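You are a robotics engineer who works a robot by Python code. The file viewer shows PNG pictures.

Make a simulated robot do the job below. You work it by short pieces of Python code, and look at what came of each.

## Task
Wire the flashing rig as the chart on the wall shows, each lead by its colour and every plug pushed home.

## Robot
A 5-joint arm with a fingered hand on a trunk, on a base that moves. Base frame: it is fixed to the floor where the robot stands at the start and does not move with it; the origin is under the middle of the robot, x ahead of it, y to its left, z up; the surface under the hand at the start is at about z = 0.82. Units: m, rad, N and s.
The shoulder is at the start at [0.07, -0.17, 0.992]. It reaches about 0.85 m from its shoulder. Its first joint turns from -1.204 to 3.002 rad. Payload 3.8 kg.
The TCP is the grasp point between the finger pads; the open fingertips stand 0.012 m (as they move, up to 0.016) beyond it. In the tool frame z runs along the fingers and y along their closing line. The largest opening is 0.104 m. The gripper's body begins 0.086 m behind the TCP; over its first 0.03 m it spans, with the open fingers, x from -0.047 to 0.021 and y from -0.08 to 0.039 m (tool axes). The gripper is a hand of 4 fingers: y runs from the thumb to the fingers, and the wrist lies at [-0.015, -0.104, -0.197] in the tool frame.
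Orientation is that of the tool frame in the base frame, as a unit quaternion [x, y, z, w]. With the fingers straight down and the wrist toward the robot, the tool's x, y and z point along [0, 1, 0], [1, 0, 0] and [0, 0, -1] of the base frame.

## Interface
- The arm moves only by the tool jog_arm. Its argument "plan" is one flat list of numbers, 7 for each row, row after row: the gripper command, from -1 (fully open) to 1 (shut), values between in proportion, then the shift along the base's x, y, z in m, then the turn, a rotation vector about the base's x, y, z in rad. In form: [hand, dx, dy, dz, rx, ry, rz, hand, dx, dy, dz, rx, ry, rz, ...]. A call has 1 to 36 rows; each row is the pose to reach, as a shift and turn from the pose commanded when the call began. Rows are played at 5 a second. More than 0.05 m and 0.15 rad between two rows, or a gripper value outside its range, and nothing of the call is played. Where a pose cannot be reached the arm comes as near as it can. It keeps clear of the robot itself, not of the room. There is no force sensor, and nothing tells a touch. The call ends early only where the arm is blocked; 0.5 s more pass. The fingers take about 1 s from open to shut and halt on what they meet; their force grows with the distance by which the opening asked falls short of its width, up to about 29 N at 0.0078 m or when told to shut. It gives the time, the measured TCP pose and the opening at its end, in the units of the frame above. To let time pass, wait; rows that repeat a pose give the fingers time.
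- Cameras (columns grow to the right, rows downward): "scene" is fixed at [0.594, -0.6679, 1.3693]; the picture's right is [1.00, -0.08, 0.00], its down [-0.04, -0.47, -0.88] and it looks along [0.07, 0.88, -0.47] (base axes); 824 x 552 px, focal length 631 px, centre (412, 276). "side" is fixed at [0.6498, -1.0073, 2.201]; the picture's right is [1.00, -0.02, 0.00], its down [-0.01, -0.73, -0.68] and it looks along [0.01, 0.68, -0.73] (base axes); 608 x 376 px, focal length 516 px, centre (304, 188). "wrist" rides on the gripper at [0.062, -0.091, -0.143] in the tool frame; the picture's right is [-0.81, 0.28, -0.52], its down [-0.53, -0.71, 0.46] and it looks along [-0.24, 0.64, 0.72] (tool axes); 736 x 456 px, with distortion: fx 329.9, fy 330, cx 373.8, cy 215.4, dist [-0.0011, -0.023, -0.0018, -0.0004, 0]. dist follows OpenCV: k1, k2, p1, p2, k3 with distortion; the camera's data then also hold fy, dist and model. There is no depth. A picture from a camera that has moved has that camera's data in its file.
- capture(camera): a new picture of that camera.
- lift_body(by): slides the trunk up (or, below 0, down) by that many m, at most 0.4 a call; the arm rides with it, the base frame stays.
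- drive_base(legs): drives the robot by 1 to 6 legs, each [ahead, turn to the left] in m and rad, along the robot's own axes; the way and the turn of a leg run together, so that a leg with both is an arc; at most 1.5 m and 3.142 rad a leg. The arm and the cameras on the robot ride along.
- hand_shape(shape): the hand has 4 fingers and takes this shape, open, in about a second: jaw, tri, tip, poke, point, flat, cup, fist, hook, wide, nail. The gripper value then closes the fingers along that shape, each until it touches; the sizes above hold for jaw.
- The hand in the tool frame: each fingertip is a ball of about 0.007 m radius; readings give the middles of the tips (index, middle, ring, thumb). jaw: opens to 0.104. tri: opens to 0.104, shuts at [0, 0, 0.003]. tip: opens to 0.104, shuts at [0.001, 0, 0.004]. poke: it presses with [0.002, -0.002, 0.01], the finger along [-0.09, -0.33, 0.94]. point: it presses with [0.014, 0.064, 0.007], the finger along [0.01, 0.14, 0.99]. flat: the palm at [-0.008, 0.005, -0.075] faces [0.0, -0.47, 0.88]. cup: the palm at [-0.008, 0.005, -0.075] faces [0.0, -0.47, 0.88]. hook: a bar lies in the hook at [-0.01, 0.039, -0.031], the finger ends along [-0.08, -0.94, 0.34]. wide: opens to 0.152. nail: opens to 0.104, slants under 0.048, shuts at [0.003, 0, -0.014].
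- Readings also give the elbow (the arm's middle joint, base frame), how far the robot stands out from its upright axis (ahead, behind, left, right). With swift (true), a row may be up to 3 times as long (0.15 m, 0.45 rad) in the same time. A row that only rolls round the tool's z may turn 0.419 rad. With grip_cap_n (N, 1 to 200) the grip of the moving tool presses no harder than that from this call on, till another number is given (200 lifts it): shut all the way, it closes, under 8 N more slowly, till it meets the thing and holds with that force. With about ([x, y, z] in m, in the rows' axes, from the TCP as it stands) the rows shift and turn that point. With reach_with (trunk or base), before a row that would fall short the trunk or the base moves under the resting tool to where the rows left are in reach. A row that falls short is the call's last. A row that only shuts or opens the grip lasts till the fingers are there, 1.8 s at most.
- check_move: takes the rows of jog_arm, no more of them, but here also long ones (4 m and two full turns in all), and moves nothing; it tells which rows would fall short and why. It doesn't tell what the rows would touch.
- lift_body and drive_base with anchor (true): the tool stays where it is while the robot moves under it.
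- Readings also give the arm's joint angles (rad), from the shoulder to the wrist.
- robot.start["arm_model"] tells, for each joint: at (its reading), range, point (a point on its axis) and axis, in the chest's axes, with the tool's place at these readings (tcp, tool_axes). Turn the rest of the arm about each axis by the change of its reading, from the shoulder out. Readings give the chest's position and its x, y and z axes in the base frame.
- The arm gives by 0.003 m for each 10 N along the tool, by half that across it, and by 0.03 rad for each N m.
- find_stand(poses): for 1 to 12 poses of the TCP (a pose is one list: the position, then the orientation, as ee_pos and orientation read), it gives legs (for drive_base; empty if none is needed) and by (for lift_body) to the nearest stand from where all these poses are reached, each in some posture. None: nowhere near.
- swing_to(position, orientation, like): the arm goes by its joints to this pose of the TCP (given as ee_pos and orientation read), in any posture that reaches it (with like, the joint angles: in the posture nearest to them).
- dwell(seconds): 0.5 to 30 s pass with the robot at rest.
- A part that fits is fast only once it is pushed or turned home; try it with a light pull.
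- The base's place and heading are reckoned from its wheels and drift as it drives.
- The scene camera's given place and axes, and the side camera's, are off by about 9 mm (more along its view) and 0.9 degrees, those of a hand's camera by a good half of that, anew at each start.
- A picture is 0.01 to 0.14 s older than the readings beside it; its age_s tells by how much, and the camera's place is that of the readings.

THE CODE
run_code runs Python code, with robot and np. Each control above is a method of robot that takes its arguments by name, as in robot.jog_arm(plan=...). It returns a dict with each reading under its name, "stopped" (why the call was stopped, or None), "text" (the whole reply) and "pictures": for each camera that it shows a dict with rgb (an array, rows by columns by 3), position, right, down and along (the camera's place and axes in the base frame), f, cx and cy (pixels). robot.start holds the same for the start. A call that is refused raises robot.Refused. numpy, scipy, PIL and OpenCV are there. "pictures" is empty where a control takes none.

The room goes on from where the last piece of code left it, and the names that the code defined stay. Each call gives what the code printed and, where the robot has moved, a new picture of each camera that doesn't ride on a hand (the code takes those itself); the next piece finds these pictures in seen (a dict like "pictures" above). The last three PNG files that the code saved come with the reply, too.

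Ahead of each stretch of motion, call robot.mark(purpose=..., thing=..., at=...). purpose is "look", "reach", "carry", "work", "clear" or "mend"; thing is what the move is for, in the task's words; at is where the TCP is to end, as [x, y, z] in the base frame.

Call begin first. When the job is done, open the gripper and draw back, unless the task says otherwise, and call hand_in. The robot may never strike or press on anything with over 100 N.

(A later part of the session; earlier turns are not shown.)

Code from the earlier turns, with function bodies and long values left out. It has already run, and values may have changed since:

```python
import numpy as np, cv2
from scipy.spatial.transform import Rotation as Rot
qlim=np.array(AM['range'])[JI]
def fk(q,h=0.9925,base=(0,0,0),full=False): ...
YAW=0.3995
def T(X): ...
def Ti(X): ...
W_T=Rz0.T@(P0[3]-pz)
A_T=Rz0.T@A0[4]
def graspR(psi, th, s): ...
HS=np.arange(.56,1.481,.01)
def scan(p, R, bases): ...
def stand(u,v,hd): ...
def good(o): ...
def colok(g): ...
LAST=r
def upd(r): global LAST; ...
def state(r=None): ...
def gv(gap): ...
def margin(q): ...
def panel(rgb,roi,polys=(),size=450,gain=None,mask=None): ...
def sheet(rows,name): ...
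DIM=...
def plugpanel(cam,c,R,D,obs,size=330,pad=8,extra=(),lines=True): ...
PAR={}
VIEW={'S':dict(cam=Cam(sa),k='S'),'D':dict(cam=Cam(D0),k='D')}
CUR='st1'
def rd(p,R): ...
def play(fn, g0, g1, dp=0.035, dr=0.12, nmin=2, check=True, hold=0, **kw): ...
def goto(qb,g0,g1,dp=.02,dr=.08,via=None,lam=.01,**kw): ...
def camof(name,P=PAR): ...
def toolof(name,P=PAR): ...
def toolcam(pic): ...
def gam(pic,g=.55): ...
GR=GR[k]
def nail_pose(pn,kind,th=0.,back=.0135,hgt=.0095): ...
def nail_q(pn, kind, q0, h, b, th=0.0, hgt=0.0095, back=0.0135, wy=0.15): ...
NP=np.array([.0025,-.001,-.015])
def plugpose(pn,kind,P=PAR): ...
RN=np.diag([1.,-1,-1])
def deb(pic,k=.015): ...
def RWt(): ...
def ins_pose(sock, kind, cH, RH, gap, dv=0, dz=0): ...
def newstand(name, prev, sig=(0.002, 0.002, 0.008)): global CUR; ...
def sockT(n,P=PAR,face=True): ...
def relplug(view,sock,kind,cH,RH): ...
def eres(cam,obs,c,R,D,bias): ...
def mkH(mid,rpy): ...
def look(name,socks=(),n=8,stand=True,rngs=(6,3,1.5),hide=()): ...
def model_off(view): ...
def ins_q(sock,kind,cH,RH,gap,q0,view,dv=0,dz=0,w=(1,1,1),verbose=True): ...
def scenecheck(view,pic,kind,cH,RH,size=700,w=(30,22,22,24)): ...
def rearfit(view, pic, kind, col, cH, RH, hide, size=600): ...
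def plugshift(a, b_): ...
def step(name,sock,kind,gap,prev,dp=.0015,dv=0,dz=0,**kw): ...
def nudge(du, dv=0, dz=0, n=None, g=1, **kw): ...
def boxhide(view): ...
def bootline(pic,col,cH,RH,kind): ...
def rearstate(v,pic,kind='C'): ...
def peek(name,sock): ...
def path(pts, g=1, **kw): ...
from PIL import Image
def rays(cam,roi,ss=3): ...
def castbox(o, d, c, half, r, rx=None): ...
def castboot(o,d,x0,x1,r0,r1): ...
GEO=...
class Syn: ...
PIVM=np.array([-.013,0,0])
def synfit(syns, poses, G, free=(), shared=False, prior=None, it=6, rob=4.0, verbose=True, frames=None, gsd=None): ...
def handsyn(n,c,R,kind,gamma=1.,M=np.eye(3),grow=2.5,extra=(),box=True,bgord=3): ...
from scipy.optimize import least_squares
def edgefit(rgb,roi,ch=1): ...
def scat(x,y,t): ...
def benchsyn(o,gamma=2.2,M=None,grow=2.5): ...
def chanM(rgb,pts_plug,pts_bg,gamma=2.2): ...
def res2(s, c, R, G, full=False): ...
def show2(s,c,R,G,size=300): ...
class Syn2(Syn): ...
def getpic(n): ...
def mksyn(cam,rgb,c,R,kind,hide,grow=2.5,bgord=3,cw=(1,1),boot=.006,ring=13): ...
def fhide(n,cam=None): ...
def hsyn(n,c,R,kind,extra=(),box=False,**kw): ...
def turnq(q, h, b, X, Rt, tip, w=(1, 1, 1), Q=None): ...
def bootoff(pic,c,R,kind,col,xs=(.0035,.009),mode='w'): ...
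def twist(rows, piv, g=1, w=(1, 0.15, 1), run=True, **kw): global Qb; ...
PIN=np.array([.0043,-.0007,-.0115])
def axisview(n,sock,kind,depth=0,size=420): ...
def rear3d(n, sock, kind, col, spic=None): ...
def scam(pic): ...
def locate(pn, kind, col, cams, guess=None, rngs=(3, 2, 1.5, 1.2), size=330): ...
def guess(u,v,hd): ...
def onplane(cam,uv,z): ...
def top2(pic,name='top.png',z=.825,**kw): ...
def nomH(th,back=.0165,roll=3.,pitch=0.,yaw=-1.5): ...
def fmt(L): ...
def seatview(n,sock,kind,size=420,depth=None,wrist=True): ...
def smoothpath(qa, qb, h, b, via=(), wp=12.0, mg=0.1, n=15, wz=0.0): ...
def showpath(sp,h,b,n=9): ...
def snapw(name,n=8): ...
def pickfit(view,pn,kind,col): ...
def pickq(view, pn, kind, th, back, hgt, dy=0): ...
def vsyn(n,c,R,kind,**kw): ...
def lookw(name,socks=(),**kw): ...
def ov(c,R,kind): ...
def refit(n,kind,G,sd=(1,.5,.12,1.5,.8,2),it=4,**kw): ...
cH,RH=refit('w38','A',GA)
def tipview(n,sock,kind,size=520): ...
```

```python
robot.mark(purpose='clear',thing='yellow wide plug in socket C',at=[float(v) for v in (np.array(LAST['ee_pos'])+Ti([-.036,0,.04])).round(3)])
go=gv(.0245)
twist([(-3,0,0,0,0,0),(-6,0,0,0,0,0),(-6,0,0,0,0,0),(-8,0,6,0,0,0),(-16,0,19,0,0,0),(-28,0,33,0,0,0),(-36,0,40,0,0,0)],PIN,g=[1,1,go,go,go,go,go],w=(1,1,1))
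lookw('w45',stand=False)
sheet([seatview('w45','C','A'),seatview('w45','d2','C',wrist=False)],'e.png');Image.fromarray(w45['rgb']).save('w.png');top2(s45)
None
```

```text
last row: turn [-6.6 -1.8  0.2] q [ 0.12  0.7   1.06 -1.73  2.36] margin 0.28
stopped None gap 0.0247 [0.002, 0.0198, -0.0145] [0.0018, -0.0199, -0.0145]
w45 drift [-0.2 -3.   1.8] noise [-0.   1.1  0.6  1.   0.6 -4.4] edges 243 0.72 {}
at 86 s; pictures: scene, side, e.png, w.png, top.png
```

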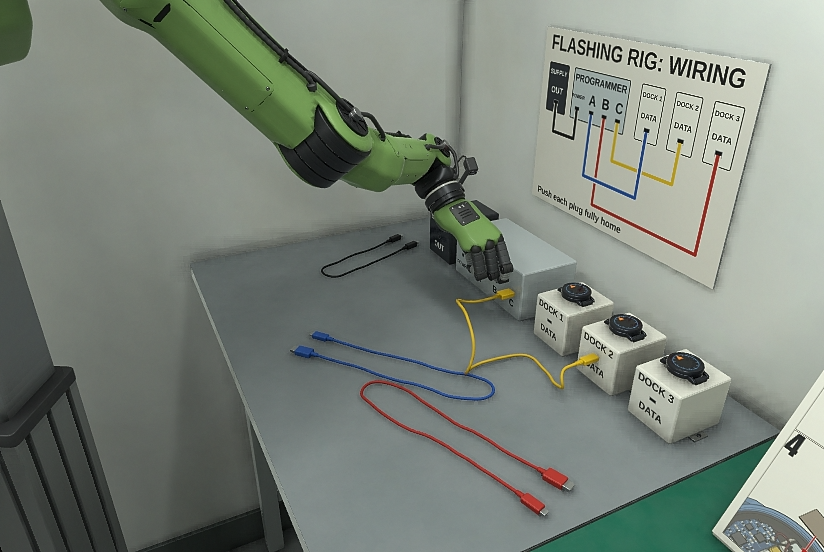

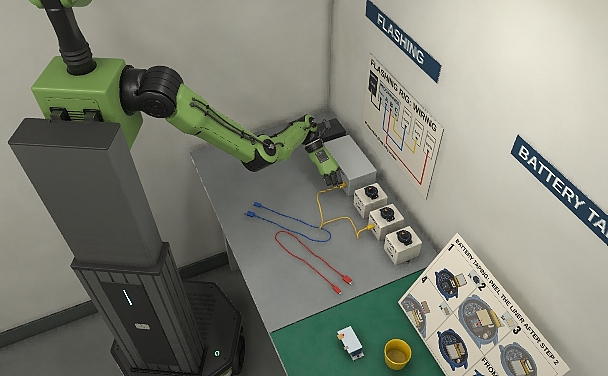

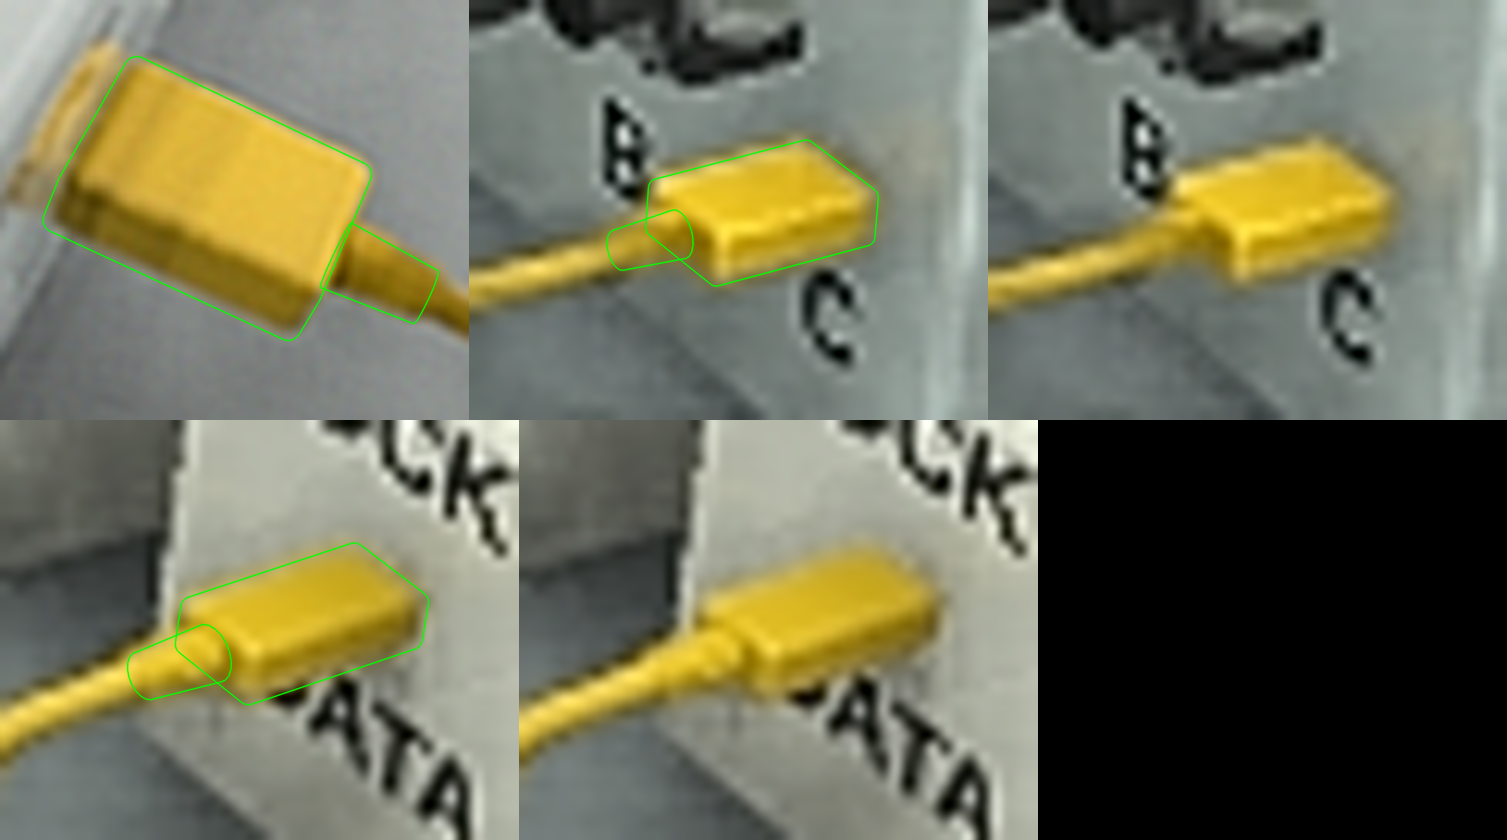

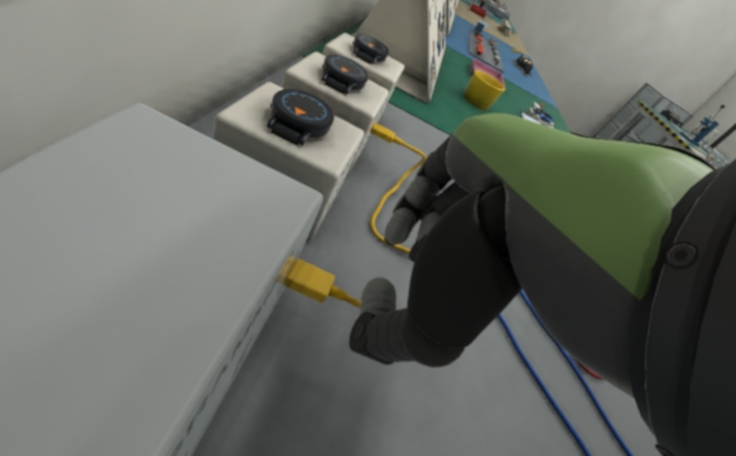

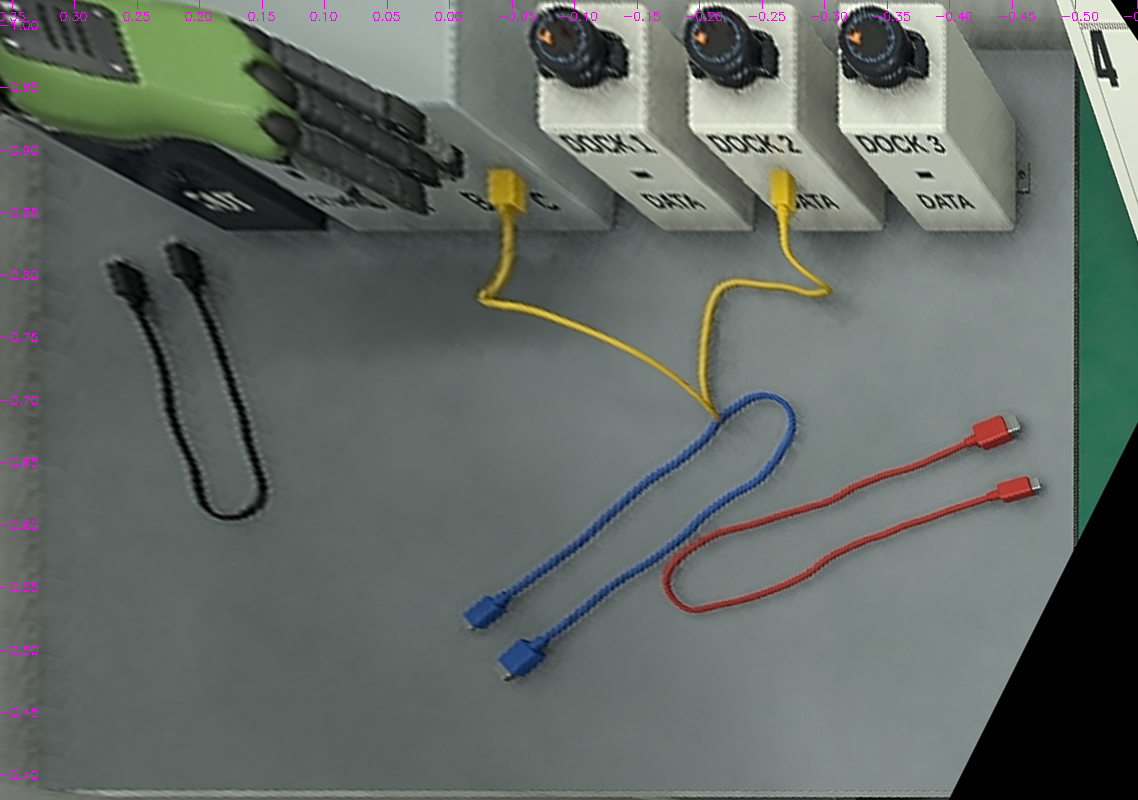

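```python
def grid(cam,p,R,x):
    out=[]
    for y in np.arange(-.06,.061,.01): out.append(cam(p+np.array([[x,y,z] for z in (-.05,-.04,-.03,-.02,-.01,0,-.01,-.02,-.03,-.04)])@R.T))
    for z in np.arange(-.05,.001,.01): out.append(cam(p+np.array([[x,y,z] for y in np.r_[np.arange(-.06,.061,.02),np.arange(.06,-.061,-.02)]])@R.T))
    return out
tc=toolcam(w39);a=panel(gam(deb(w39),.5),[335,120,480,375],grid(tc,np.zeros(3),np.eye(3),.003),900)
p,R=toolof('w33');b_=panel(gam(s33,.8) if False else s33['rgb'],[282,262,362,327],grid(scam(s33),p,R,.002),450,gain=1.6)
p,R=toolof('w39');c_=panel(s39['rgb'],[465,255,535,315],grid(scam(s39),p,R,.005),450,gain=1.4)
w_=max(b_.shape[1],c_.shape[1]);pad=lambda x:np.pad(x,((0,0),(0,w_-x.shape[1]),(0,0)))
b2=panel(s33['rgb'],[282,262,362,327],[],450,gain=1.6);c2=panel(s39['rgb'],[465,255,535,315],[],450,gain=1.4)
sheet([[a,np.vstack([pad(b_),pad(c_)]),np.vstack([pad(b2),pad(c2)])]],'e.png')
```

```text
at 86 s; pictures: e.png
```

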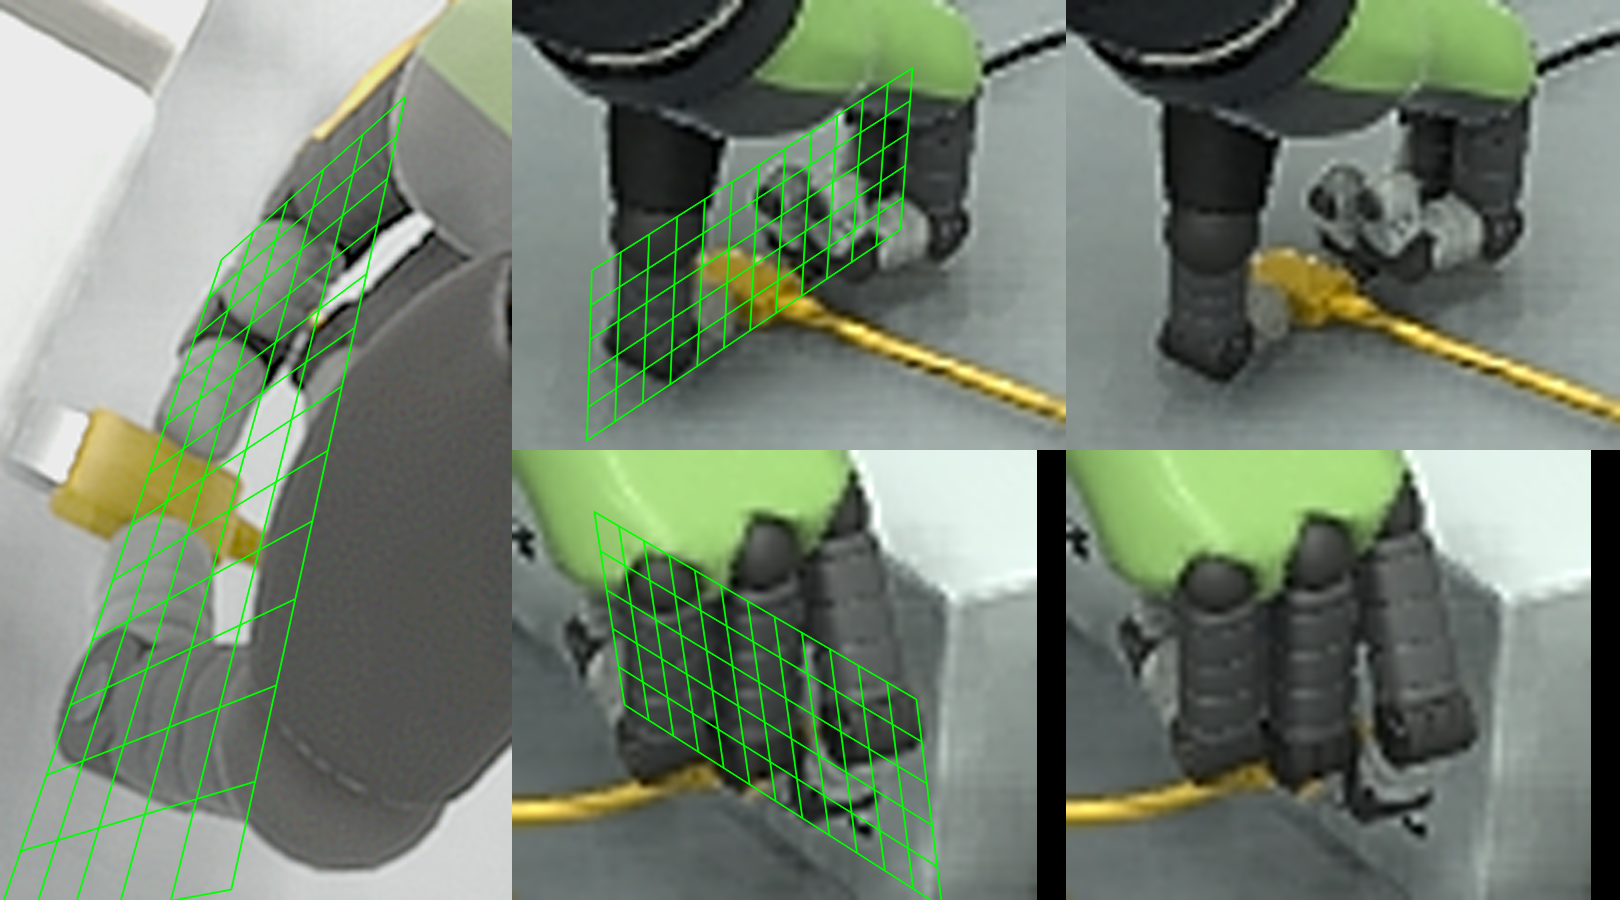

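```python
print(GR.shape,GR.min(0),GR.max(0),HS[[0,-1]],qlim,W_T,A_T)
G2_=np.array([(u,v,np.radians(hd)) for u in np.arange(-.02,.3,.04) for v in np.arange(-.62,.021,.04) for hd in np.arange(-40,100,4)]);G2_=G2_[[colok(g) for g in G2_]];B2_=np.array([stand(*g) for g in G2_]);print(len(B2_))
def pickpose(pn,kind,th,dpsi=0,s=1,back=.0165,hgt=.006):
    c,Rp=plugpose(pn,kind);R=graspR(np.arctan2(Rp[1,0],Rp[0,0])+np.radians(dpsi),np.radians(th),s);X=c-Rp[:,0]*back;X[2]=PAR['zt'][0]+hgt;return X-R@NP,R
def best(o,n=4):
    for r_ in o[np.argsort(-o[:,7])[:n]]: g=G2_[int(r_[0])];print('      stand',g[:2].round(2),round(np.degrees(g[2])),'h',round(r_[1],2),'q',r_[2:7].round(2),'m',round(r_[7],2),'elbow',r_[8:].round(2))
for pn,kind in (('prA','A'),('prC','C')):
  for th in (0,10,20,30):
    for dpsi in (0,15):
        p,R=pickpose(pn,kind,th,dpsi);o=good(scan(p,R,B2_));pos=o[o[:,6]>0];print(pn,th,dpsi,len(o),'roll>0:',len(pos));best(pos,2)
```

```text
(2880, 3) [ 0.04   -0.4    -0.1745] [ 0.28   -0.      2.0944] [0.56 1.48] [[-1.1519  2.9671]
 [-0.4014  2.5656]
 [ 0.0349  2.5133]
 [-2.0071  2.0071]
 [-3.002   3.002 ]] [-0.015  -0.1045 -0.1972] [0.     0.6018 0.7986]
4641
prA 0 0 17 roll>0: 17
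      stand [ 0.26 -0.1 ] 8 h 1.45 q [ 0.44  0.3   0.6  -1.65  2.69] m 0.31 elbow [ 0.53 -0.33  1.17]
      stand [0.26 0.02] 4 h 1.39 q [ 0.52  0.45  0.6  -1.7   2.48] m 0.31 elbow [ 0.53 -0.28  1.14]
prA 0 15 45 roll>0: 45
      stand [0.22 0.02] 12 h 1.4 q [ 0.49  0.53  0.53 -1.55  2.32] m 0.46 elbow [ 0.52 -0.27  1.15]
      stand [0.26 0.02] 8 h 1.42 q [ 0.38  0.48  0.67 -1.57  2.34] m 0.43 elbow [ 0.51 -0.28  1.15]
prA 10 0 29 roll>0: 28
      stand [0.22 0.02] 12 h 1.39 q [ 0.48  0.52  0.56 -1.61  2.64] m 0.36 elbow [ 0.52 -0.26  1.14]
      stand [0.26 0.02] 8 h 1.4 q [ 0.36  0.48  0.78 -1.69  2.66] m 0.32 elbow [ 0.5  -0.28  1.13]
prA 10 15 75 roll>0: 75
      stand [0.22 0.02] 16 h 1.42 q [ 0.32  0.55  0.67 -1.48  2.51] m 0.49 elbow [ 0.49 -0.26  1.15]
      stand [0.26 0.02] 12 h 1.43 q [ 0.21  0.51  0.83 -1.53  2.54] m 0.46 elbow [ 0.49 -0.27  1.15]
prA 20 0 29 roll>0: 24
      stand [0.14 0.02] 20 h 1.31 q [ 0.5   0.66  0.67 -1.75  2.74] m 0.26 elbow [ 0.48 -0.26  1.09]
      stand [0.18 0.02] 16 h 1.33 q [ 0.38  0.6   0.85 -1.79  2.77] m 0.21 elbow [ 0.47 -0.27  1.08]
prA 20 15 92 roll>0: 87
      stand [0.1  0.02] 24 h 1.31 q [ 0.43  0.71  0.7  -1.61  2.57] m 0.39 elbow [ 0.45 -0.25  1.09]
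      stand [ 0.02 -0.06] 36 h 1.27 q [ 0.6   0.8   0.48 -1.63  2.59] m 0.37 elbow [ 0.44 -0.26  1.09]
prA 30 0 27 roll>0: 10
      stand [0.06 0.02] 32 h 1.23 q [ 0.55  0.86  0.56 -1.74  2.8 ] m 0.2 elbow [ 0.46 -0.23  1.06]
      stand [ 0.06 -0.02] 32 h 1.24 q [ 0.51  0.8   0.68 -1.83  2.86] m 0.14 elbow [ 0.46 -0.26  1.05]
prA 30 15 74 roll>0: 53
      stand [-0.02  0.02] 40 h 1.16 q [ 0.6   1.03  0.46 -1.6   2.54] m 0.41 elbow [ 0.42 -0.21  1.03]
      stand [-0.02 -0.02] 40 h 1.19 q [ 0.56  0.96  0.53 -1.64  2.62] m 0.36 elbow [ 0.42 -0.24  1.04]
prC 0 0 17 roll>0: 14
      stand [ 0.26 -0.02] 0 h 1.43 q [ 0.47  0.37  0.58 -1.65  2.59] m 0.36 elbow [ 0.5  -0.31  1.16]
      stand [ 0.22 -0.1 ] 4 h 1.43 q [ 0.48  0.29  0.62 -1.72  2.72] m 0.28 elbow [ 0.48 -0.35  1.15]
prC 0 15 44 roll>0: 44
      stand [ 0.26 -0.02] 8 h 1.47 q [ 0.35  0.43  0.55 -1.46  2.46] m 0.51 elbow [ 0.5  -0.3   1.19]
      stand [0.26 0.02] 4 h 1.44 q [ 0.38  0.46  0.6  -1.52  2.39] m 0.49 elbow [ 0.49 -0.28  1.17]
prC 10 0 27 roll>0: 26
      stand [0.26 0.02] 4 h 1.42 q [ 0.35  0.46  0.72 -1.64  2.7 ] m 0.3 elbow [ 0.48 -0.29  1.14]
      stand [0.14 0.02] 12 h 1.32 q [ 0.63  0.59  0.53 -1.75  2.63] m 0.25 elbow [ 0.47 -0.28  1.11]
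prC 10 15 63 roll>0: 63
      stand [0.14 0.02] 16 h 1.37 q [ 0.49  0.6   0.55 -1.56  2.5 ] m 0.45 elbow [ 0.45 -0.27  1.13]
      stand [0.22 0.02] 12 h 1.44 q [ 0.32  0.52  0.6  -1.44  2.57] m 0.43 elbow [ 0.47 -0.27  1.17]
prC 20 0 25 roll>0: 21
      stand [0.1  0.02] 20 h 1.3 q [ 0.58  0.69  0.53 -1.73  2.77] m 0.24 elbow [ 0.45 -0.26  1.1 ]
      stand [0.06 0.02] 24 h 1.24 q [ 0.67  0.79  0.51 -1.8   2.71] m 0.2 elbow [ 0.45 -0.26  1.07]
prC 20 15 75 roll>0: 69
      stand [0.06 0.02] 24 h 1.3 q [ 0.51  0.74  0.57 -1.6   2.6 ] m 0.4 elbow [ 0.42 -0.25  1.1 ]
      stand [0.1  0.02] 20 h 1.33 q [ 0.4   0.67  0.72 -1.63  2.64] m 0.36 elbow [ 0.42 -0.27  1.1 ]
prC 30 0 29 roll>0: 4
      stand [0.02 0.02] 32 h 1.19 q [ 0.61  0.92  0.53 -1.82  2.79] m 0.18 elbow [ 0.43 -0.24  1.04]
      stand [ 0.02 -0.02] 32 h 1.22 q [ 0.58  0.84  0.58 -1.85  2.88] m 0.13 elbow [ 0.43 -0.26  1.05]
prC 30 15 63 roll>0: 35
      stand [-0.02  0.02] 36 h 1.21 q [ 0.56  0.95  0.47 -1.59  2.65] m 0.35 elbow [ 0.4  -0.23  1.06]
      stand [-0.02 -0.02] 36 h 1.23 q [ 0.51  0.89  0.58 -1.67  2.72] m 0.28 elbow [ 0.39 -0.25  1.05]
at 86 s; pictures: none, as the robot has not moved
```

```python
def hdscan(p,R,u,v,hds=np.arange(-10,100,1.),cond=None):
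    Bs=np.array([stand(u,v,np.radians(x)) for x in hds]);o=good(scan(p,R,Bs))
    if len(o): o=o[(o[:,6]>0)&(o[:,3]<1.5)&(o[:,1]<1.475)&(o[:,1]>1.1)]
    if not len(o): return '-'
    r_=o[o[:,7].argmax()];k=o[:,7]>.15;w_=hds[o[k,0].astype(int)] if k.any() else [np.nan]
    return f'hd {hds[int(r_[0])]:.0f} ({min(w_):.0f}..{max(w_):.0f}) h {r_[1]:.2f} q {r_[2:7].round(2)} m {r_[7]:.2f}'
cN,RNn=nomH(10,roll=4.5,yaw=0)
for u,v in ((.122,-.052),(.16,-.04),(.20,-.03)):
    print('--',u,v)
    for pn,kind in (('prA','A'),('prC','C')):
        for th,dpsi in ((10,0),(10,8),(15,8)): print(pn,th,dpsi,hdscan(*pickpose(pn,kind,th,dpsi),u,v))
    for pn,kind in (('pbA','A'),('pbC','C')): print(pn,hdscan(*pickpose(pn,kind,10),u,v))
    for s_n,kind in (('B','A'),('d3','C'),('d1','C'),('A','A'),('POWER','K'),('OUT','K')): print(s_n,hdscan(*ins_pose(s_n,kind,cN,RNn,-.005),u,v))
```

```text
-- 0.122 -0.052
prA 10 0 hd 20 (19..20) h 1.32 q [ 0.65  0.57  0.52 -1.78  2.68] m 0.23
prA 10 8 hd 23 (20..23) h 1.35 q [ 0.57  0.58  0.53 -1.67  2.61] m 0.34
prA 15 8 hd 24 (22..25) h 1.35 q [ 0.48  0.59  0.65 -1.7   2.69] m 0.31
prC 10 0 hd 14 (13..14) h 1.34 q [ 0.61  0.5   0.58 -1.8   2.75] m 0.21
prC 10 8 hd 17 (15..17) h 1.37 q [ 0.54  0.52  0.56 -1.68  2.67] m 0.33
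prC 15 8 hd 18 (17..20) h 1.36 q [ 0.44  0.53  0.74 -1.75  2.76] m 0.25
pbA hd 61 (46..61) h 1.47 q [-0.75  0.46  1.5  -0.11  0.84] m 0.40
pbC hd 63 (49..63) h 1.46 q [-0.7   0.51  1.52 -0.19  0.94] m 0.45
B hd 65 (58..67) h 1.42 q [ 0.33  0.67  0.62 -1.46  2.36] m 0.55
d3 hd 35 (27..39) h 1.34 q [ 0.32  0.8   0.82 -1.31  1.89] m 0.70
d1 hd 54 (45..57) h 1.42 q [ 0.23  0.7   0.71 -1.36  2.23] m 0.65
A hd 69 (63..69) h 1.41 q [ 0.38  0.67  0.58 -1.5   2.38] m 0.51
POWER hd 73 (69..73) h 1.39 q [ 0.44  0.69  0.55 -1.56  2.4 ] m 0.45
OUT hd 80 (77..80) h 1.34 q [ 0.56  0.74  0.5  -1.67  2.41] m 0.34
-- 0.16 -0.04
prA 10 0 hd 17 (16..17) h 1.36 q [ 0.57  0.52  0.54 -1.71  2.7 ] m 0.30
prA 10 8 hd 21 (17..21) h 1.39 q [ 0.5   0.55  0.52 -1.58  2.63] m 0.37
prA 15 8 hd 20 (19..23) h 1.37 q [ 0.38  0.54  0.77 -1.71  2.71] m 0.29
prC 10 0 hd 11 (10..12) h 1.37 q [ 0.52  0.47  0.64 -1.76  2.75] m 0.24
prC 10 8 hd 14 (12..14) h 1.40 q [ 0.46  0.48  0.59 -1.63  2.69] m 0.32
prC 15 8 hd 15 (14..19) h 1.38 q [ 0.34  0.51  0.83 -1.74  2.76] m 0.24
pbA hd 58 (45..58) h 1.46 q [-0.8   0.4   1.6  -0.14  0.74] m 0.35
pbC hd 60 (48..60) h 1.47 q [-0.71  0.42  1.53 -0.18  0.81] m 0.44
B hd 65 (58..67) h 1.46 q [ 0.23  0.61  0.66 -1.42  2.44] m 0.56
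d3 hd 34 (23..39) h 1.39 q [ 0.21  0.75  0.81 -1.21  1.97] m 0.77
d1 hd 54 (43..56) h 1.46 q [ 0.13  0.65  0.73 -1.3   2.31] m 0.69
A hd 68 (62..70) h 1.45 q [ 0.28  0.61  0.64 -1.47  2.46] m 0.53
POWER hd 73 (67..73) h 1.44 q [ 0.36  0.62  0.56 -1.49  2.49] m 0.51
OUT hd 78 (75..78) h 1.39 q [ 0.47  0.65  0.57 -1.65  2.49] m 0.36
-- 0.2 -0.03
prA 10 0 hd 14 (12..15) h 1.39 q [ 0.48  0.48  0.63 -1.68  2.71] m 0.29
prA 10 8 hd 17 (14..18) h 1.41 q [ 0.39  0.5   0.66 -1.6   2.64] m 0.36
prA 15 8 hd 17 (16..21) h 1.39 q [ 0.29  0.51  0.87 -1.7   2.73] m 0.27
prC 10 0 hd 8 (7..11) h 1.39 q [ 0.42  0.44  0.76 -1.77  2.76] m 0.24
prC 10 8 hd 11 (9..14) h 1.41 q [ 0.34  0.46  0.78 -1.68  2.69] m 0.31
prC 15 8 hd 12 (11..17) h 1.39 q [ 0.24  0.49  0.97 -1.77  2.77] m 0.23
pbA hd 56 (50..56) h 1.47 q [-0.82  0.31  1.58 -0.1   0.63] m 0.33
pbC hd 57 (48..57) h 1.47 q [-0.74  0.34  1.58 -0.18  0.7 ] m 0.41
B hd 63 (57..63) h 1.47 q [ 0.09  0.56  0.89 -1.52  2.5 ] m 0.49
d3 hd 33 (20..40) h 1.42 q [ 0.09  0.73  0.88 -1.19  2.04] m 0.82
d1 hd 52 (42..52) h 1.47 q [ 0.    0.62  0.93 -1.37  2.37] m 0.63
A hd 67 (62..67) h 1.47 q [ 0.16  0.55  0.81 -1.53  2.53] m 0.47
POWER hd 72 (67..72) h 1.47 q [ 0.25  0.55  0.68 -1.52  2.56] m 0.44
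OUT hd 78 (74..78) h 1.44 q [ 0.39  0.57  0.57 -1.58  2.58] m 0.42
at 86 s; pictures: none, as the robot has not moved
```

```python
def hdfor(p,R,u,v,h,hd0,q0):
    # base heading and joints that reach the pose exactly at this trunk height
    def f(x):
        pp,RR=fk(x[:5],h,stand(u,v,x[5]));return np.r_[(pp-p)*100,Rot.from_matrix(RR@R.T).as_rotvec()]
    r=least_squares(f,np.r_[q0,np.radians(hd0)],xtol=1e-12,ftol=1e-14);return np.degrees(r.x[5]),r.x[:5],np.abs(r.fun).max()
JOBS=[('prA',pickpose('prA','A',10),15,[.5,.5,.6,-1.7,2.7]),('B',ins_pose('B','A',cN,RNn,-.002),60,[.2,.6,.8,-1.5,2.4]),('prC',pickpose('prC','C',10),9,[.5,.5,.6,-1.7,2.7]),('d3',ins_pose('d3','C',cN,RNn,-.002),33,[.2,.75,.8,-1.2,2]),
('pbA',pickpose('pbA','A',10),55,[-.8,.4,1.6,-.2,.7]),('A',ins_pose('A','A',cN,RNn,-.002),65,[.2,.6,.8,-1.5,2.4]),('pbC',pickpose('pbC','C',10),55,[-.7,.4,1.6,-.2,.8]),('d1',ins_pose('d1','C',cN,RNn,-.002),50,[.1,.65,.8,-1.4,2.3]),('POWER',ins_pose('POWER','K',cN,RNn,-.002),70,[.3,.6,.7,-1.5,2.5]),('OUT',ins_pose('OUT','K',cN,RNn,-.002),77,[.4,.6,.6,-1.6,2.5])]
for u,v,h_ in ((.19,-.035,1.40),(.19,-.035,1.42),(.21,-.03,1.42)):
    print('--',u,v,h_)
    for n,(p,R),hd0,q0 in JOBS:
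        hd,qq,e=hdfor(p,R,u,v,h_,hd0,np.array(q0));print(n,round(hd,1),qq.round(2),'m',round(margin(qq),2),'' if e<1e-4 else 'NO')
```

```text
-- 0.19 -0.035 1.4
prA 15.8 [ 0.54  0.49  0.44 -1.58  2.72] m 0.28 
B 58.1 [ 0.09  0.59  1.19 -1.78  2.43] m 0.23 
prC 9.2 [ 0.47  0.44  0.62 -1.69  2.77] m 0.23 
d3 31.4 [ 0.11  0.73  0.95 -1.26  2.01] m 0.75 
pbA 52.6 [-0.93  0.43  1.9  -0.31  0.7 ] m 0.22 
A 62.1 [ 0.14  0.58  1.13 -1.8   2.47] m 0.21 
pbC 54.4 [-0.84  0.47  1.89 -0.39  0.79] m 0.31 
d1 46.1 [ 0.01  0.65  1.23 -1.63  2.29] m 0.38 
POWER 66.9 [ 0.21  0.57  1.03 -1.81  2.5 ] m 0.2 
OUT 75.1 [ 0.37  0.58  0.78 -1.76  2.55] m 0.25 
-- 0.19 -0.035 1.42
prA 20.1 [ 0.64  0.53  0.1  -1.34  2.73] m 0.07 NO
B 59.3 [ 0.09  0.59  1.11 -1.71  2.45] m 0.3 
prC 11.2 [ 0.53  0.45  0.42 -1.55  2.78] m 0.23 
d3 33.4 [ 0.11  0.73  0.85 -1.18  2.04] m 0.81 
pbA 53.8 [-0.9   0.4   1.81 -0.25  0.69] m 0.25 
A 63.3 [ 0.15  0.57  1.04 -1.73  2.48] m 0.28 
pbC 55.3 [-0.81  0.43  1.8  -0.34  0.77] m 0.34 
d1 47.5 [ 0.01  0.64  1.15 -1.56  2.31] m 0.45 
POWER 68.1 [ 0.22  0.56  0.94 -1.73  2.52] m 0.28 
OUT 76.6 [ 0.4   0.58  0.65 -1.66  2.56] m 0.35 
-- 0.21 -0.03 1.42
prA 15.2 [ 0.52  0.47  0.41 -1.52  2.73] m 0.27 
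B 58.6 [ 0.03  0.57  1.21 -1.75  2.47] m 0.26 
prC 8.5 [ 0.44  0.43  0.59 -1.63  2.77] m 0.23 
d3 31.6 [ 0.05  0.72  0.96 -1.22  2.06] m 0.79 
pbA 52.9 [-0.92  0.35  1.83 -0.24  0.63] m 0.23 
A 62.6 [ 0.09  0.56  1.15 -1.77  2.51] m 0.23 
pbC 54.1 [-0.83  0.38  1.82 -0.33  0.71] m 0.32 
d1 46.6 [-0.05  0.63  1.24 -1.59  2.33] m 0.41 
POWER 67.2 [ 0.16  0.54  1.05 -1.79  2.55] m 0.22 
OUT 75.0 [ 0.32  0.54  0.8  -1.74  2.59] m 0.26
at 86 s; pictures: none, as the robot has not moved
```

```python
cs=scam(s45);cd=camof('D')
def ray(cam,uv):
    n=cv2.undistortPoints(np.array(uv,float).reshape(-1,1,2),cam.K,np.array(cam.d,float)).reshape(2);d=cam.R@np.r_[n,1];return d/np.linalg.norm(d)
def tri(obs):
    A=np.zeros((3,3));B=np.zeros(3)
    for cam,uv in obs: d=ray(cam,uv);M=np.eye(3)-np.outer(d,d);A+=M;B+=M@cam.o
    return np.linalg.solve(A,B)
print('sign, near bottom corner',T(tri([(cs,(713,530)),(cd,(398,302))])))
print('sign, near top corner',T(tri([(camof('w31'),(431,37)),(cd,(453,240))])))
print('cup rim',T(tri([(camof('w36'),(467,35)),(cd,(398,350))])),'device',T(tri([(camof('w36'),(511,84)),(cd,(347,336))])))
for pn,kind,col in (('prA','A','r'),('prC','C','r'),('pbA','A','b'),('pbC','C','b')): locate(pn,kind,col,[(cs,[],True)],rngs=(2,1.2))
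q,h,b=state();print(T(np.r_[b[:2],0]),np.degrees(b[2]-YAW),h,PAR[CUR])
print(hdfor(*pickpose('prA','A',10),.19,-.034,1.40,15,np.array([.5,.5,.6,-1.7,2.7])))
```

```text
sign, near bottom corner [ 0.776  -0.5701  0.8264]
sign, near top corner [ 0.9164 -0.5794  1.0773]
cup rim [ 0.6812 -0.7198  0.8762] device [ 0.581  -0.6213  0.8614]
prA middle [ 0.6738 -0.4347  0.8257] heading -68.6 rms 0.09
prC middle [ 0.6284 -0.4519  0.8252] heading -74.4 rms 0.06
pbA middle [ 0.4939 -0.0582  0.8257] heading 130.6 rms 0.1
pbC middle [ 0.5305 -0.0279  0.8252] heading 128.6 rms 0.05
[ 0.1224 -0.0522  0.    ] 60.07415033035954 1.4193 [-0.0002 -0.003   0.0018]
(np.float64(15.91072622841924), array([ 0.5458,  0.4891,  0.4345, -1.575 ,  2.7184]), np.float64(4.495293026707259e-11))
at 86 s; pictures: none, as the robot has not moved
```

```python
hd=15.
for _ in range(5):
    uv_=T(np.r_[b[:2],0])[:2]+.075*np.array([np.cos(np.radians(hd)),np.sin(np.radians(hd))]);hd,qq,e=hdfor(*rd(*pickpose('prA','A',10)),*uv_,1.40,hd,np.array([.5,.5,.6,-1.7,2.7]))
print(hd,uv_,qq)
p,R=pickpose('prA','A',10);robot.mark(purpose='reach',thing='red wide plug',at=[float(v) for v in p.round(3)])
r=upd(robot.drive_base(legs=[[0,float(np.radians(hd)+YAW-b[2])],[.075,0]]));print(r['stopped'])
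upd(robot.lift_body(by=1.40-h));newstand('st5','st4',(.003,.003,.008));q,h,b=state();print(q,h,T(np.r_[b[:2],0]),np.degrees(b[2]-YAW),T(np.array(LAST['ee_pos'])))
snapw('w46');Image.fromarray(w46['rgb']).save('w.png')
qg,th,eo=nail_q('prA','A',qq,h,b,np.radians(10),back=.0165,hgt=.036);print(qg,th,eo)
pa=fk(q,h,b)[0];pb=fk(qg,h,b)[0];sp=smoothpath(q,qg,h,b,[pb+[0,0,.04]]);showpath(sp,h,b,6)
```

```text
15.190522742411746 [ 0.1948 -0.0326] [ 0.5249  0.4804  0.4826 -1.6002  2.722 ]
None
[ 0.129  0.7    1.037 -1.712  2.356] 1.3993 [ 0.1935 -0.0319  0.    ] 14.548623321492315 [ 0.6272 -0.5515  0.8751]
[ 0.4125  0.4911  0.7872 -1.7816  2.7671] 13.556844814520074 [-0.0002  0.0068 -0.0001]
[ 0.13  0.7   1.04 -1.71  2.36] [ 0.626 -0.552  0.876] z [ 0.02 -0.25 -0.97] hd -43 wrist [ 0.68 -0.42  1.05] cam [ 0.73 -0.49  1.01] elb [ 0.42 -0.37  1.15]
[ 0.2   0.67  0.99 -1.77  2.44] [ 0.633 -0.533  0.877] z [ 0.02 -0.25 -0.97] hd -49 wrist [ 0.7  -0.41  1.05] cam [ 0.74 -0.49  1.01] elb [ 0.44 -0.36  1.14]
[ 0.27  0.63  0.96 -1.83  2.52] [ 0.644 -0.506  0.876] z [ 0.02 -0.24 -0.97] hd -56 wrist [ 0.72 -0.39  1.05] cam [ 0.75 -0.47  1.02] elb [ 0.45 -0.35  1.14]
[ 0.34  0.58  0.91 -1.87  2.6 ] [ 0.657 -0.473  0.873] z [ 0.02 -0.22 -0.97] hd -61 wrist [ 0.74 -0.37  1.05] cam [ 0.76 -0.45  1.02] elb [ 0.47 -0.33  1.14]
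[ 0.39  0.53  0.86 -1.86  2.68] [ 0.668 -0.444  0.863] z [ 0.04 -0.21 -0.98] hd -65 wrist [ 0.75 -0.35  1.05] cam [ 0.77 -0.43  1.01] elb [ 0.48 -0.31  1.14]
[ 0.41  0.49  0.79 -1.78  2.77] [ 0.673 -0.431  0.842] z [ 0.09 -0.22 -0.97] hd -69 wrist [ 0.75 -0.34  1.03] cam [ 0.77 -0.42  1.  ] elb [ 0.49 -0.3   1.14]
at 91 s; pictures: scene, side, w.png
```

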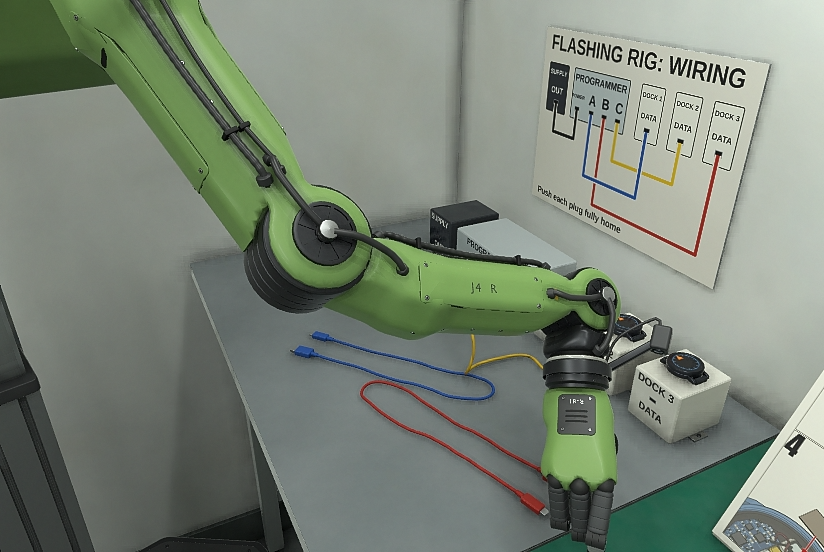

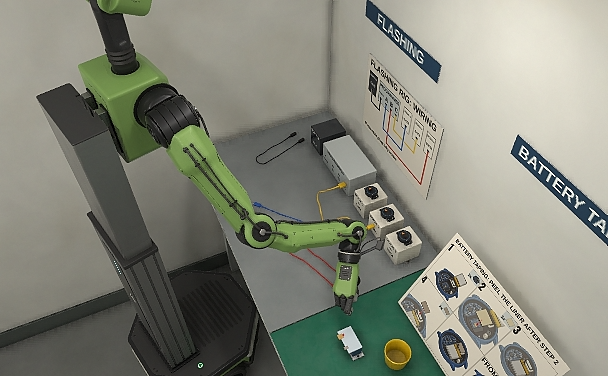

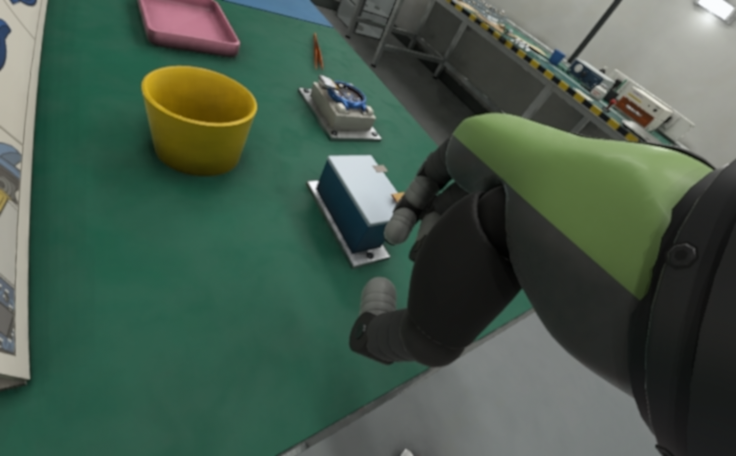

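```python
print(nail_q('prA','A',qg,h,b,np.radians(10),back=.0165,hgt=.006))
play(lambda t: fk(sp(t),h,b),go,go,dp=.03,dr=.11)
snapw('w47');Image.fromarray(w47['rgb']).save('w.png')
cam=camof('w47');sheet([[plugpanel(cam,*plugpose(pn,k),DIM[k],[],450,pad=25) for pn,k in (('prA','A'),('prC','C'))]],'e.png')
```

```text
(array([ 0.5986,  0.4799,  0.3621, -1.5559,  2.6701]), np.float64(7.16415963021053), array([ 0.1235, -0.2804,  0.005 ]))
8 rows; stopped None err mm (bench axes) [ 0.2799  0.5141 -0.031 ] deg 0.15 gap 0.0247 h 1.3994
at 93 s; pictures: scene, side, w.png, e.png
```

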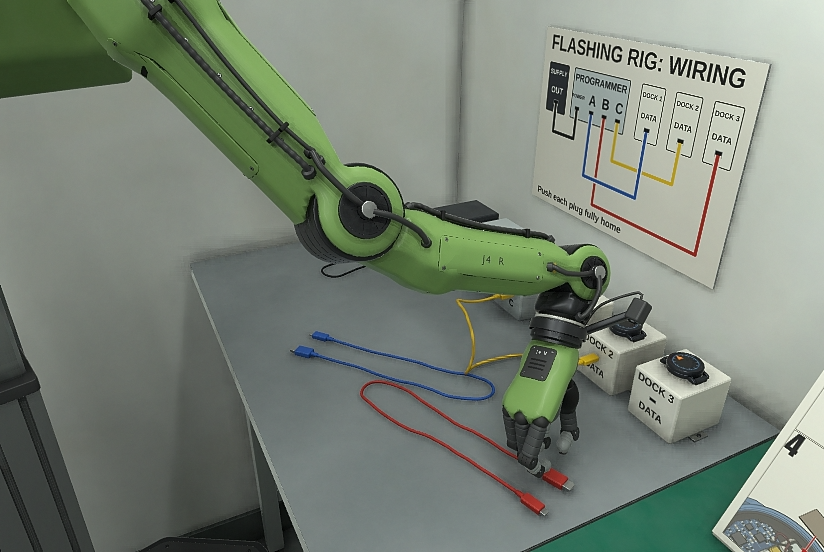

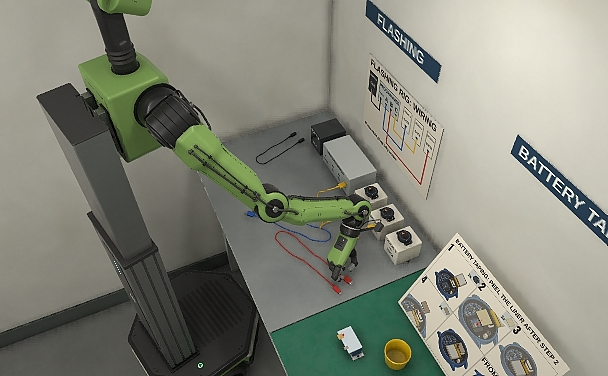

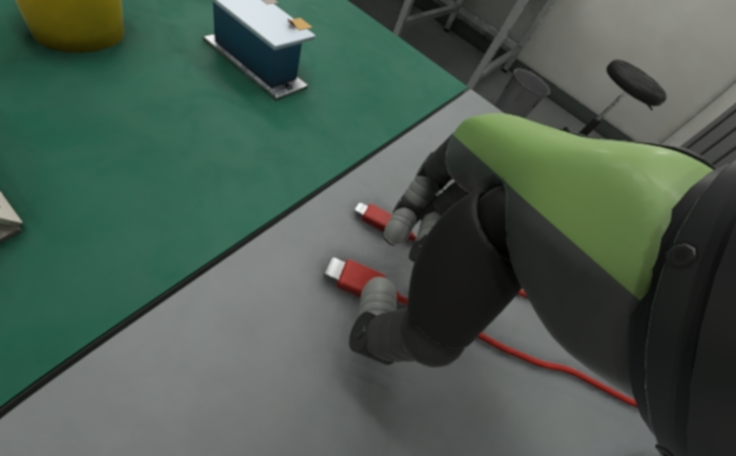

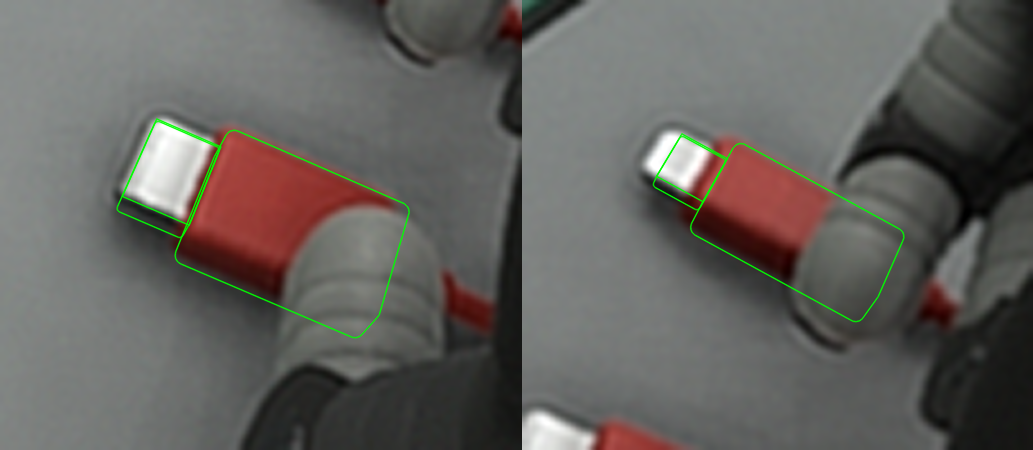

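```python
def pickq(view,pn,kind,th=10,back=.0165,hgt=.006,dy=0,w=(1,.2,.45),mg=.12):
    q,h,b=state(VIEW[view]['rd']);dp_,dR=model_off(view);p,R=nail_pose(pn,kind,np.radians(th),back,hgt);p=p+dp_+R[:,1]*dy;R=dR@R;X=p+R@NP;Rp=R@graspR(0,np.radians(th),1).T
    def f(q_):
        pp,RR=fk(q_,h,b);return np.r_[(pp+RR@NP-X)*300,Rp.T@Rot.from_matrix(RR@R.T).as_rotvec()*w,3*np.maximum(0,mg-np.minimum(q_-qlim[:,0],qlim[:,1]-q_))]
    r=least_squares(f,q,xtol=1e-12,ftol=1e-13);e=np.degrees(r.fun[3:6]/w);print('q',r.x.round(2),'roll, lean, yaw',(e*[1,-1,1]+[0,th,0]).round(1),'tcp z',round(fk(r.x,h,b)[0][2],4));return r.x
def intool(view,pn,kind):
    p,R=toolof(view);c,Rp=plugpose(pn,kind);c,Rp=R.T@(c-p),R.T@Rp;print('plug in tool: mid',((c+Rp@PIVM)*1e3).round(2),'rpy',np.degrees(Rot.from_matrix(RN.T@Rp).as_rotvec()).round(1));return c,Rp
pn=pickfit('w47','prA','A','r');qg=pickq('w47','prAw','A');goto(qg,go,go,dp=.009)
snapw('w48');print(LAST['ee_pos'],LAST['fingertips'][0],LAST['fingertips'][3]);pn+=pickfit('w48','prAw','A','r');cb,Rb=intool('w48','prAww','A')
sheet([pn+[panel(deb(w48)['rgb'],[320,170,450,310],[],420)]],'e.png')
```

```text
prAw middle [ 0.6736 -0.4357  0.8257] heading -68.7 rms 0.26
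q [ 0.56  0.48  0.44 -1.59  2.7 ] roll, lean, yaw [0.2 8.7 0. ] tcp z 0.8127
6 rows; stopped None err mm (bench axes) [ 0.8111 -0.4593 -0.0298] deg 0.31 gap 0.0248 h 1.4006
[0.7872, -0.1356, 0.8127] [0.0024, 0.0194, -0.0149] [0.0018, -0.0199, -0.0145]
prAww middle [ 0.6741 -0.4362  0.8257] heading -67.9 rms 0.34
plug in tool: mid [  5.77  -0.38 -12.04] rpy [-0.4  8.9  0.6]
at 94 s; pictures: scene, side, e.png
```

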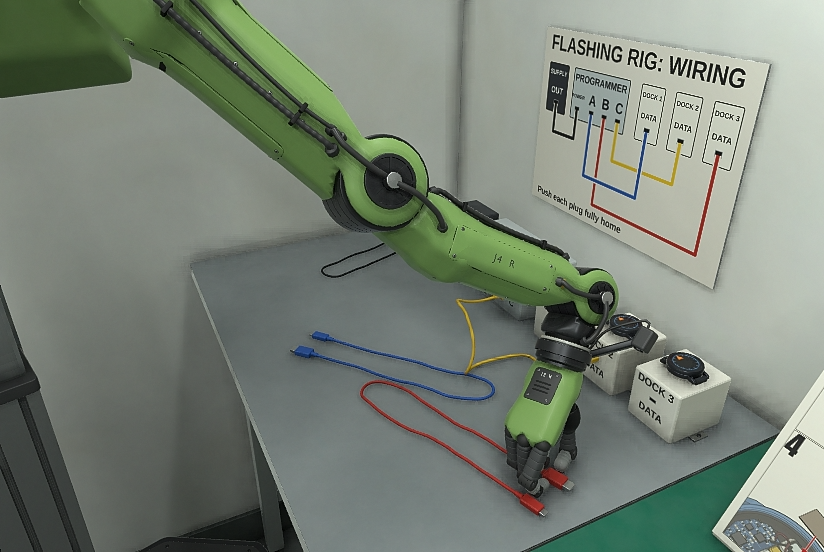

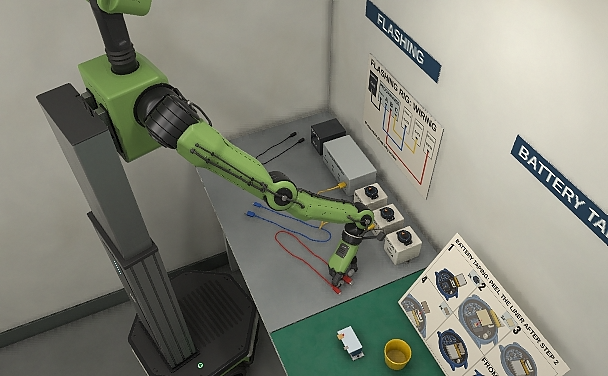

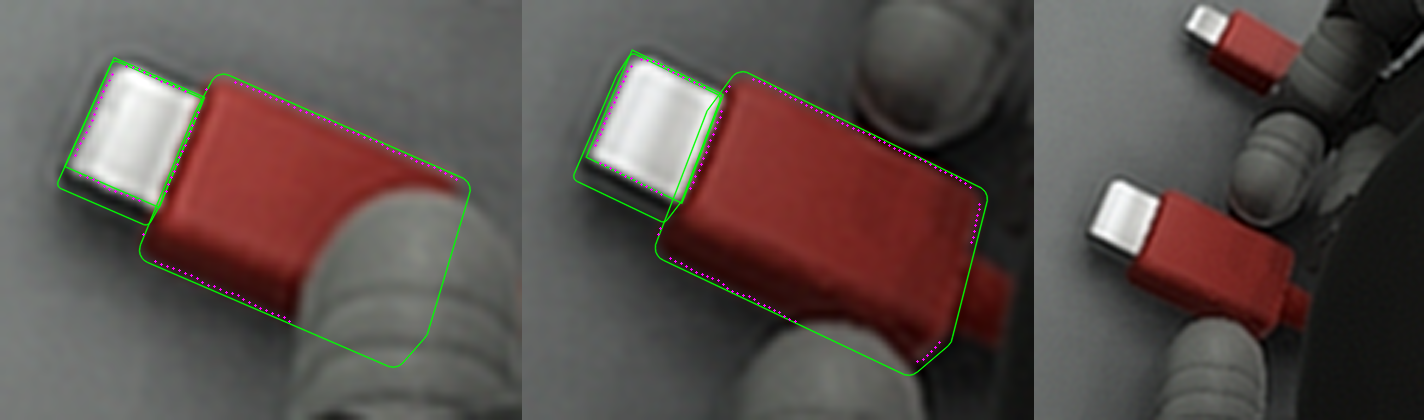

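```python
r=upd(robot.jog_arm(plan=[1,0,0,0,0,0,0],grip_cap_n=5));print(r['finger_gap'],r['fingertips'][0],r['fingertips'][3])
robot.mark(purpose='carry',thing='red wide plug to socket B',at=[float(v) for v in (RWt()@(sockT('B')+[-.028,0,-.012])).round(3)])
KIND,COL='A','r';cH,RH=cb,Rb
twist([(0,0,6,0,0,0),(0,0,13,0,0,0),(0,0,22,0,0,0),(0,0,34,0,0,0),(0,0,46,0,0,0)],PIN,w=(1,1,1),grip_cap_n=26)
snapw('w49')
def calib(views,pns,kind,G0):
    ps=[plugpose(pn,kind) for pn in pns];sy=[vsyn(n,*p_,kind,cw=(.35,1),bgord=4) for n,p_ in zip(views,ps)]
    out,G=synfit(sy,ps,G0,free=('L','W','H','r','l','w','h','b0'),prior=(np.zeros(6),[3,3,1e-4,1e-4,1e-4,8]),it=5,gsd=dict(L=.5,W=.5,H=.3,r=.3,l=.5,w=.4,h=.3,b0=.4))
    p,R=toolof(views[-1]);c,Rp=R.T@(out[-1][0]-p),R.T@out[-1][1];print('on bench, in tool',((c+Rp@PIVM)*1e3).round(2),np.degrees(Rot.from_matrix(RN.T@Rp).as_rotvec()).round(1));return G,c,Rp
GH,cb,Rb=calib(['w47','w48'],['prAw','prAww'],'A',dict(GEO['A'],L=25.5,W=16.6,r=1.7))
s_=hsyn('w49',cb,Rb,'A',cw=(.6,1),bgord=4);o_,_=synfit([s_],[(cb,Rb)],GH,prior=([0,-.7,.35,3.5,0,0],[3,1.5,.4,3,3,5]),it=5);cH,RH=o_[0]
sheet([[panel(gam(deb(x),.7),[330,210,420,300],ov(cH,RH,'A') if x is w49 else [],480) for x in (w48,w49)]+scenecheck('w49',s49,'A',cH,RH,480,(26,26,26,22))[:1],s_.show(cH,RH,GH,330)],'e.png')
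```

```text
0.0167 [0.0028, 0.0133, -0.0144] [0.0024, -0.0157, -0.0156]
last row: turn [-2.9  2.3  0.7] q [ 0.44  0.5   0.78 -1.85  2.7 ] margin 0.15
stopped None gap 0.012 [0.0035, 0.0128, -0.0132] [0.0031, -0.0147, -0.0148]
mid [ 790.14 -140.09  825.76] tip [ 805.34 -155.53  825.76] rpy [166.   69.5   0. ] sd [0.07 0.07 0.   0.   0.   0.23] rms 1.0
mid [ 790.9  -139.8   825.76] tip [ 806.05 -155.29  825.76] rpy [165.9  69.8   0. ] sd [0.06 0.05 0.   0.   0.   0.18] rms 1.1
{'L': (np.float64(25.65), np.float64(0.11)), 'W': (np.float64(16.84), np.float64(0.13)), 'H': (np.float64(8.26), np.float64(0.22)), 'r': (np.float64(2.19), np.float64(0.1)), 'l': (np.float64(7.81), np.float64(0.05)), 'w': (np.float64(11.39), np.float64(0.08)), 'h': (np.float64(4.41), np.float64(0.2)), 'b0': (np.float64(3.29), np.float64(0.26))}
on bench, in tool [  6.03  -0.43 -12.  ] [-0.4  8.9 -0. ]
mid [  6.49  -1.22 -11.62] tip [27.14 -1.22 -9.01] rpy [ 1.6  7.2 -0.1] sd [0.1  0.23 0.26 1.02 0.91 0.48] rms 3.38
at 96 s; pictures: scene, side, e.png
```

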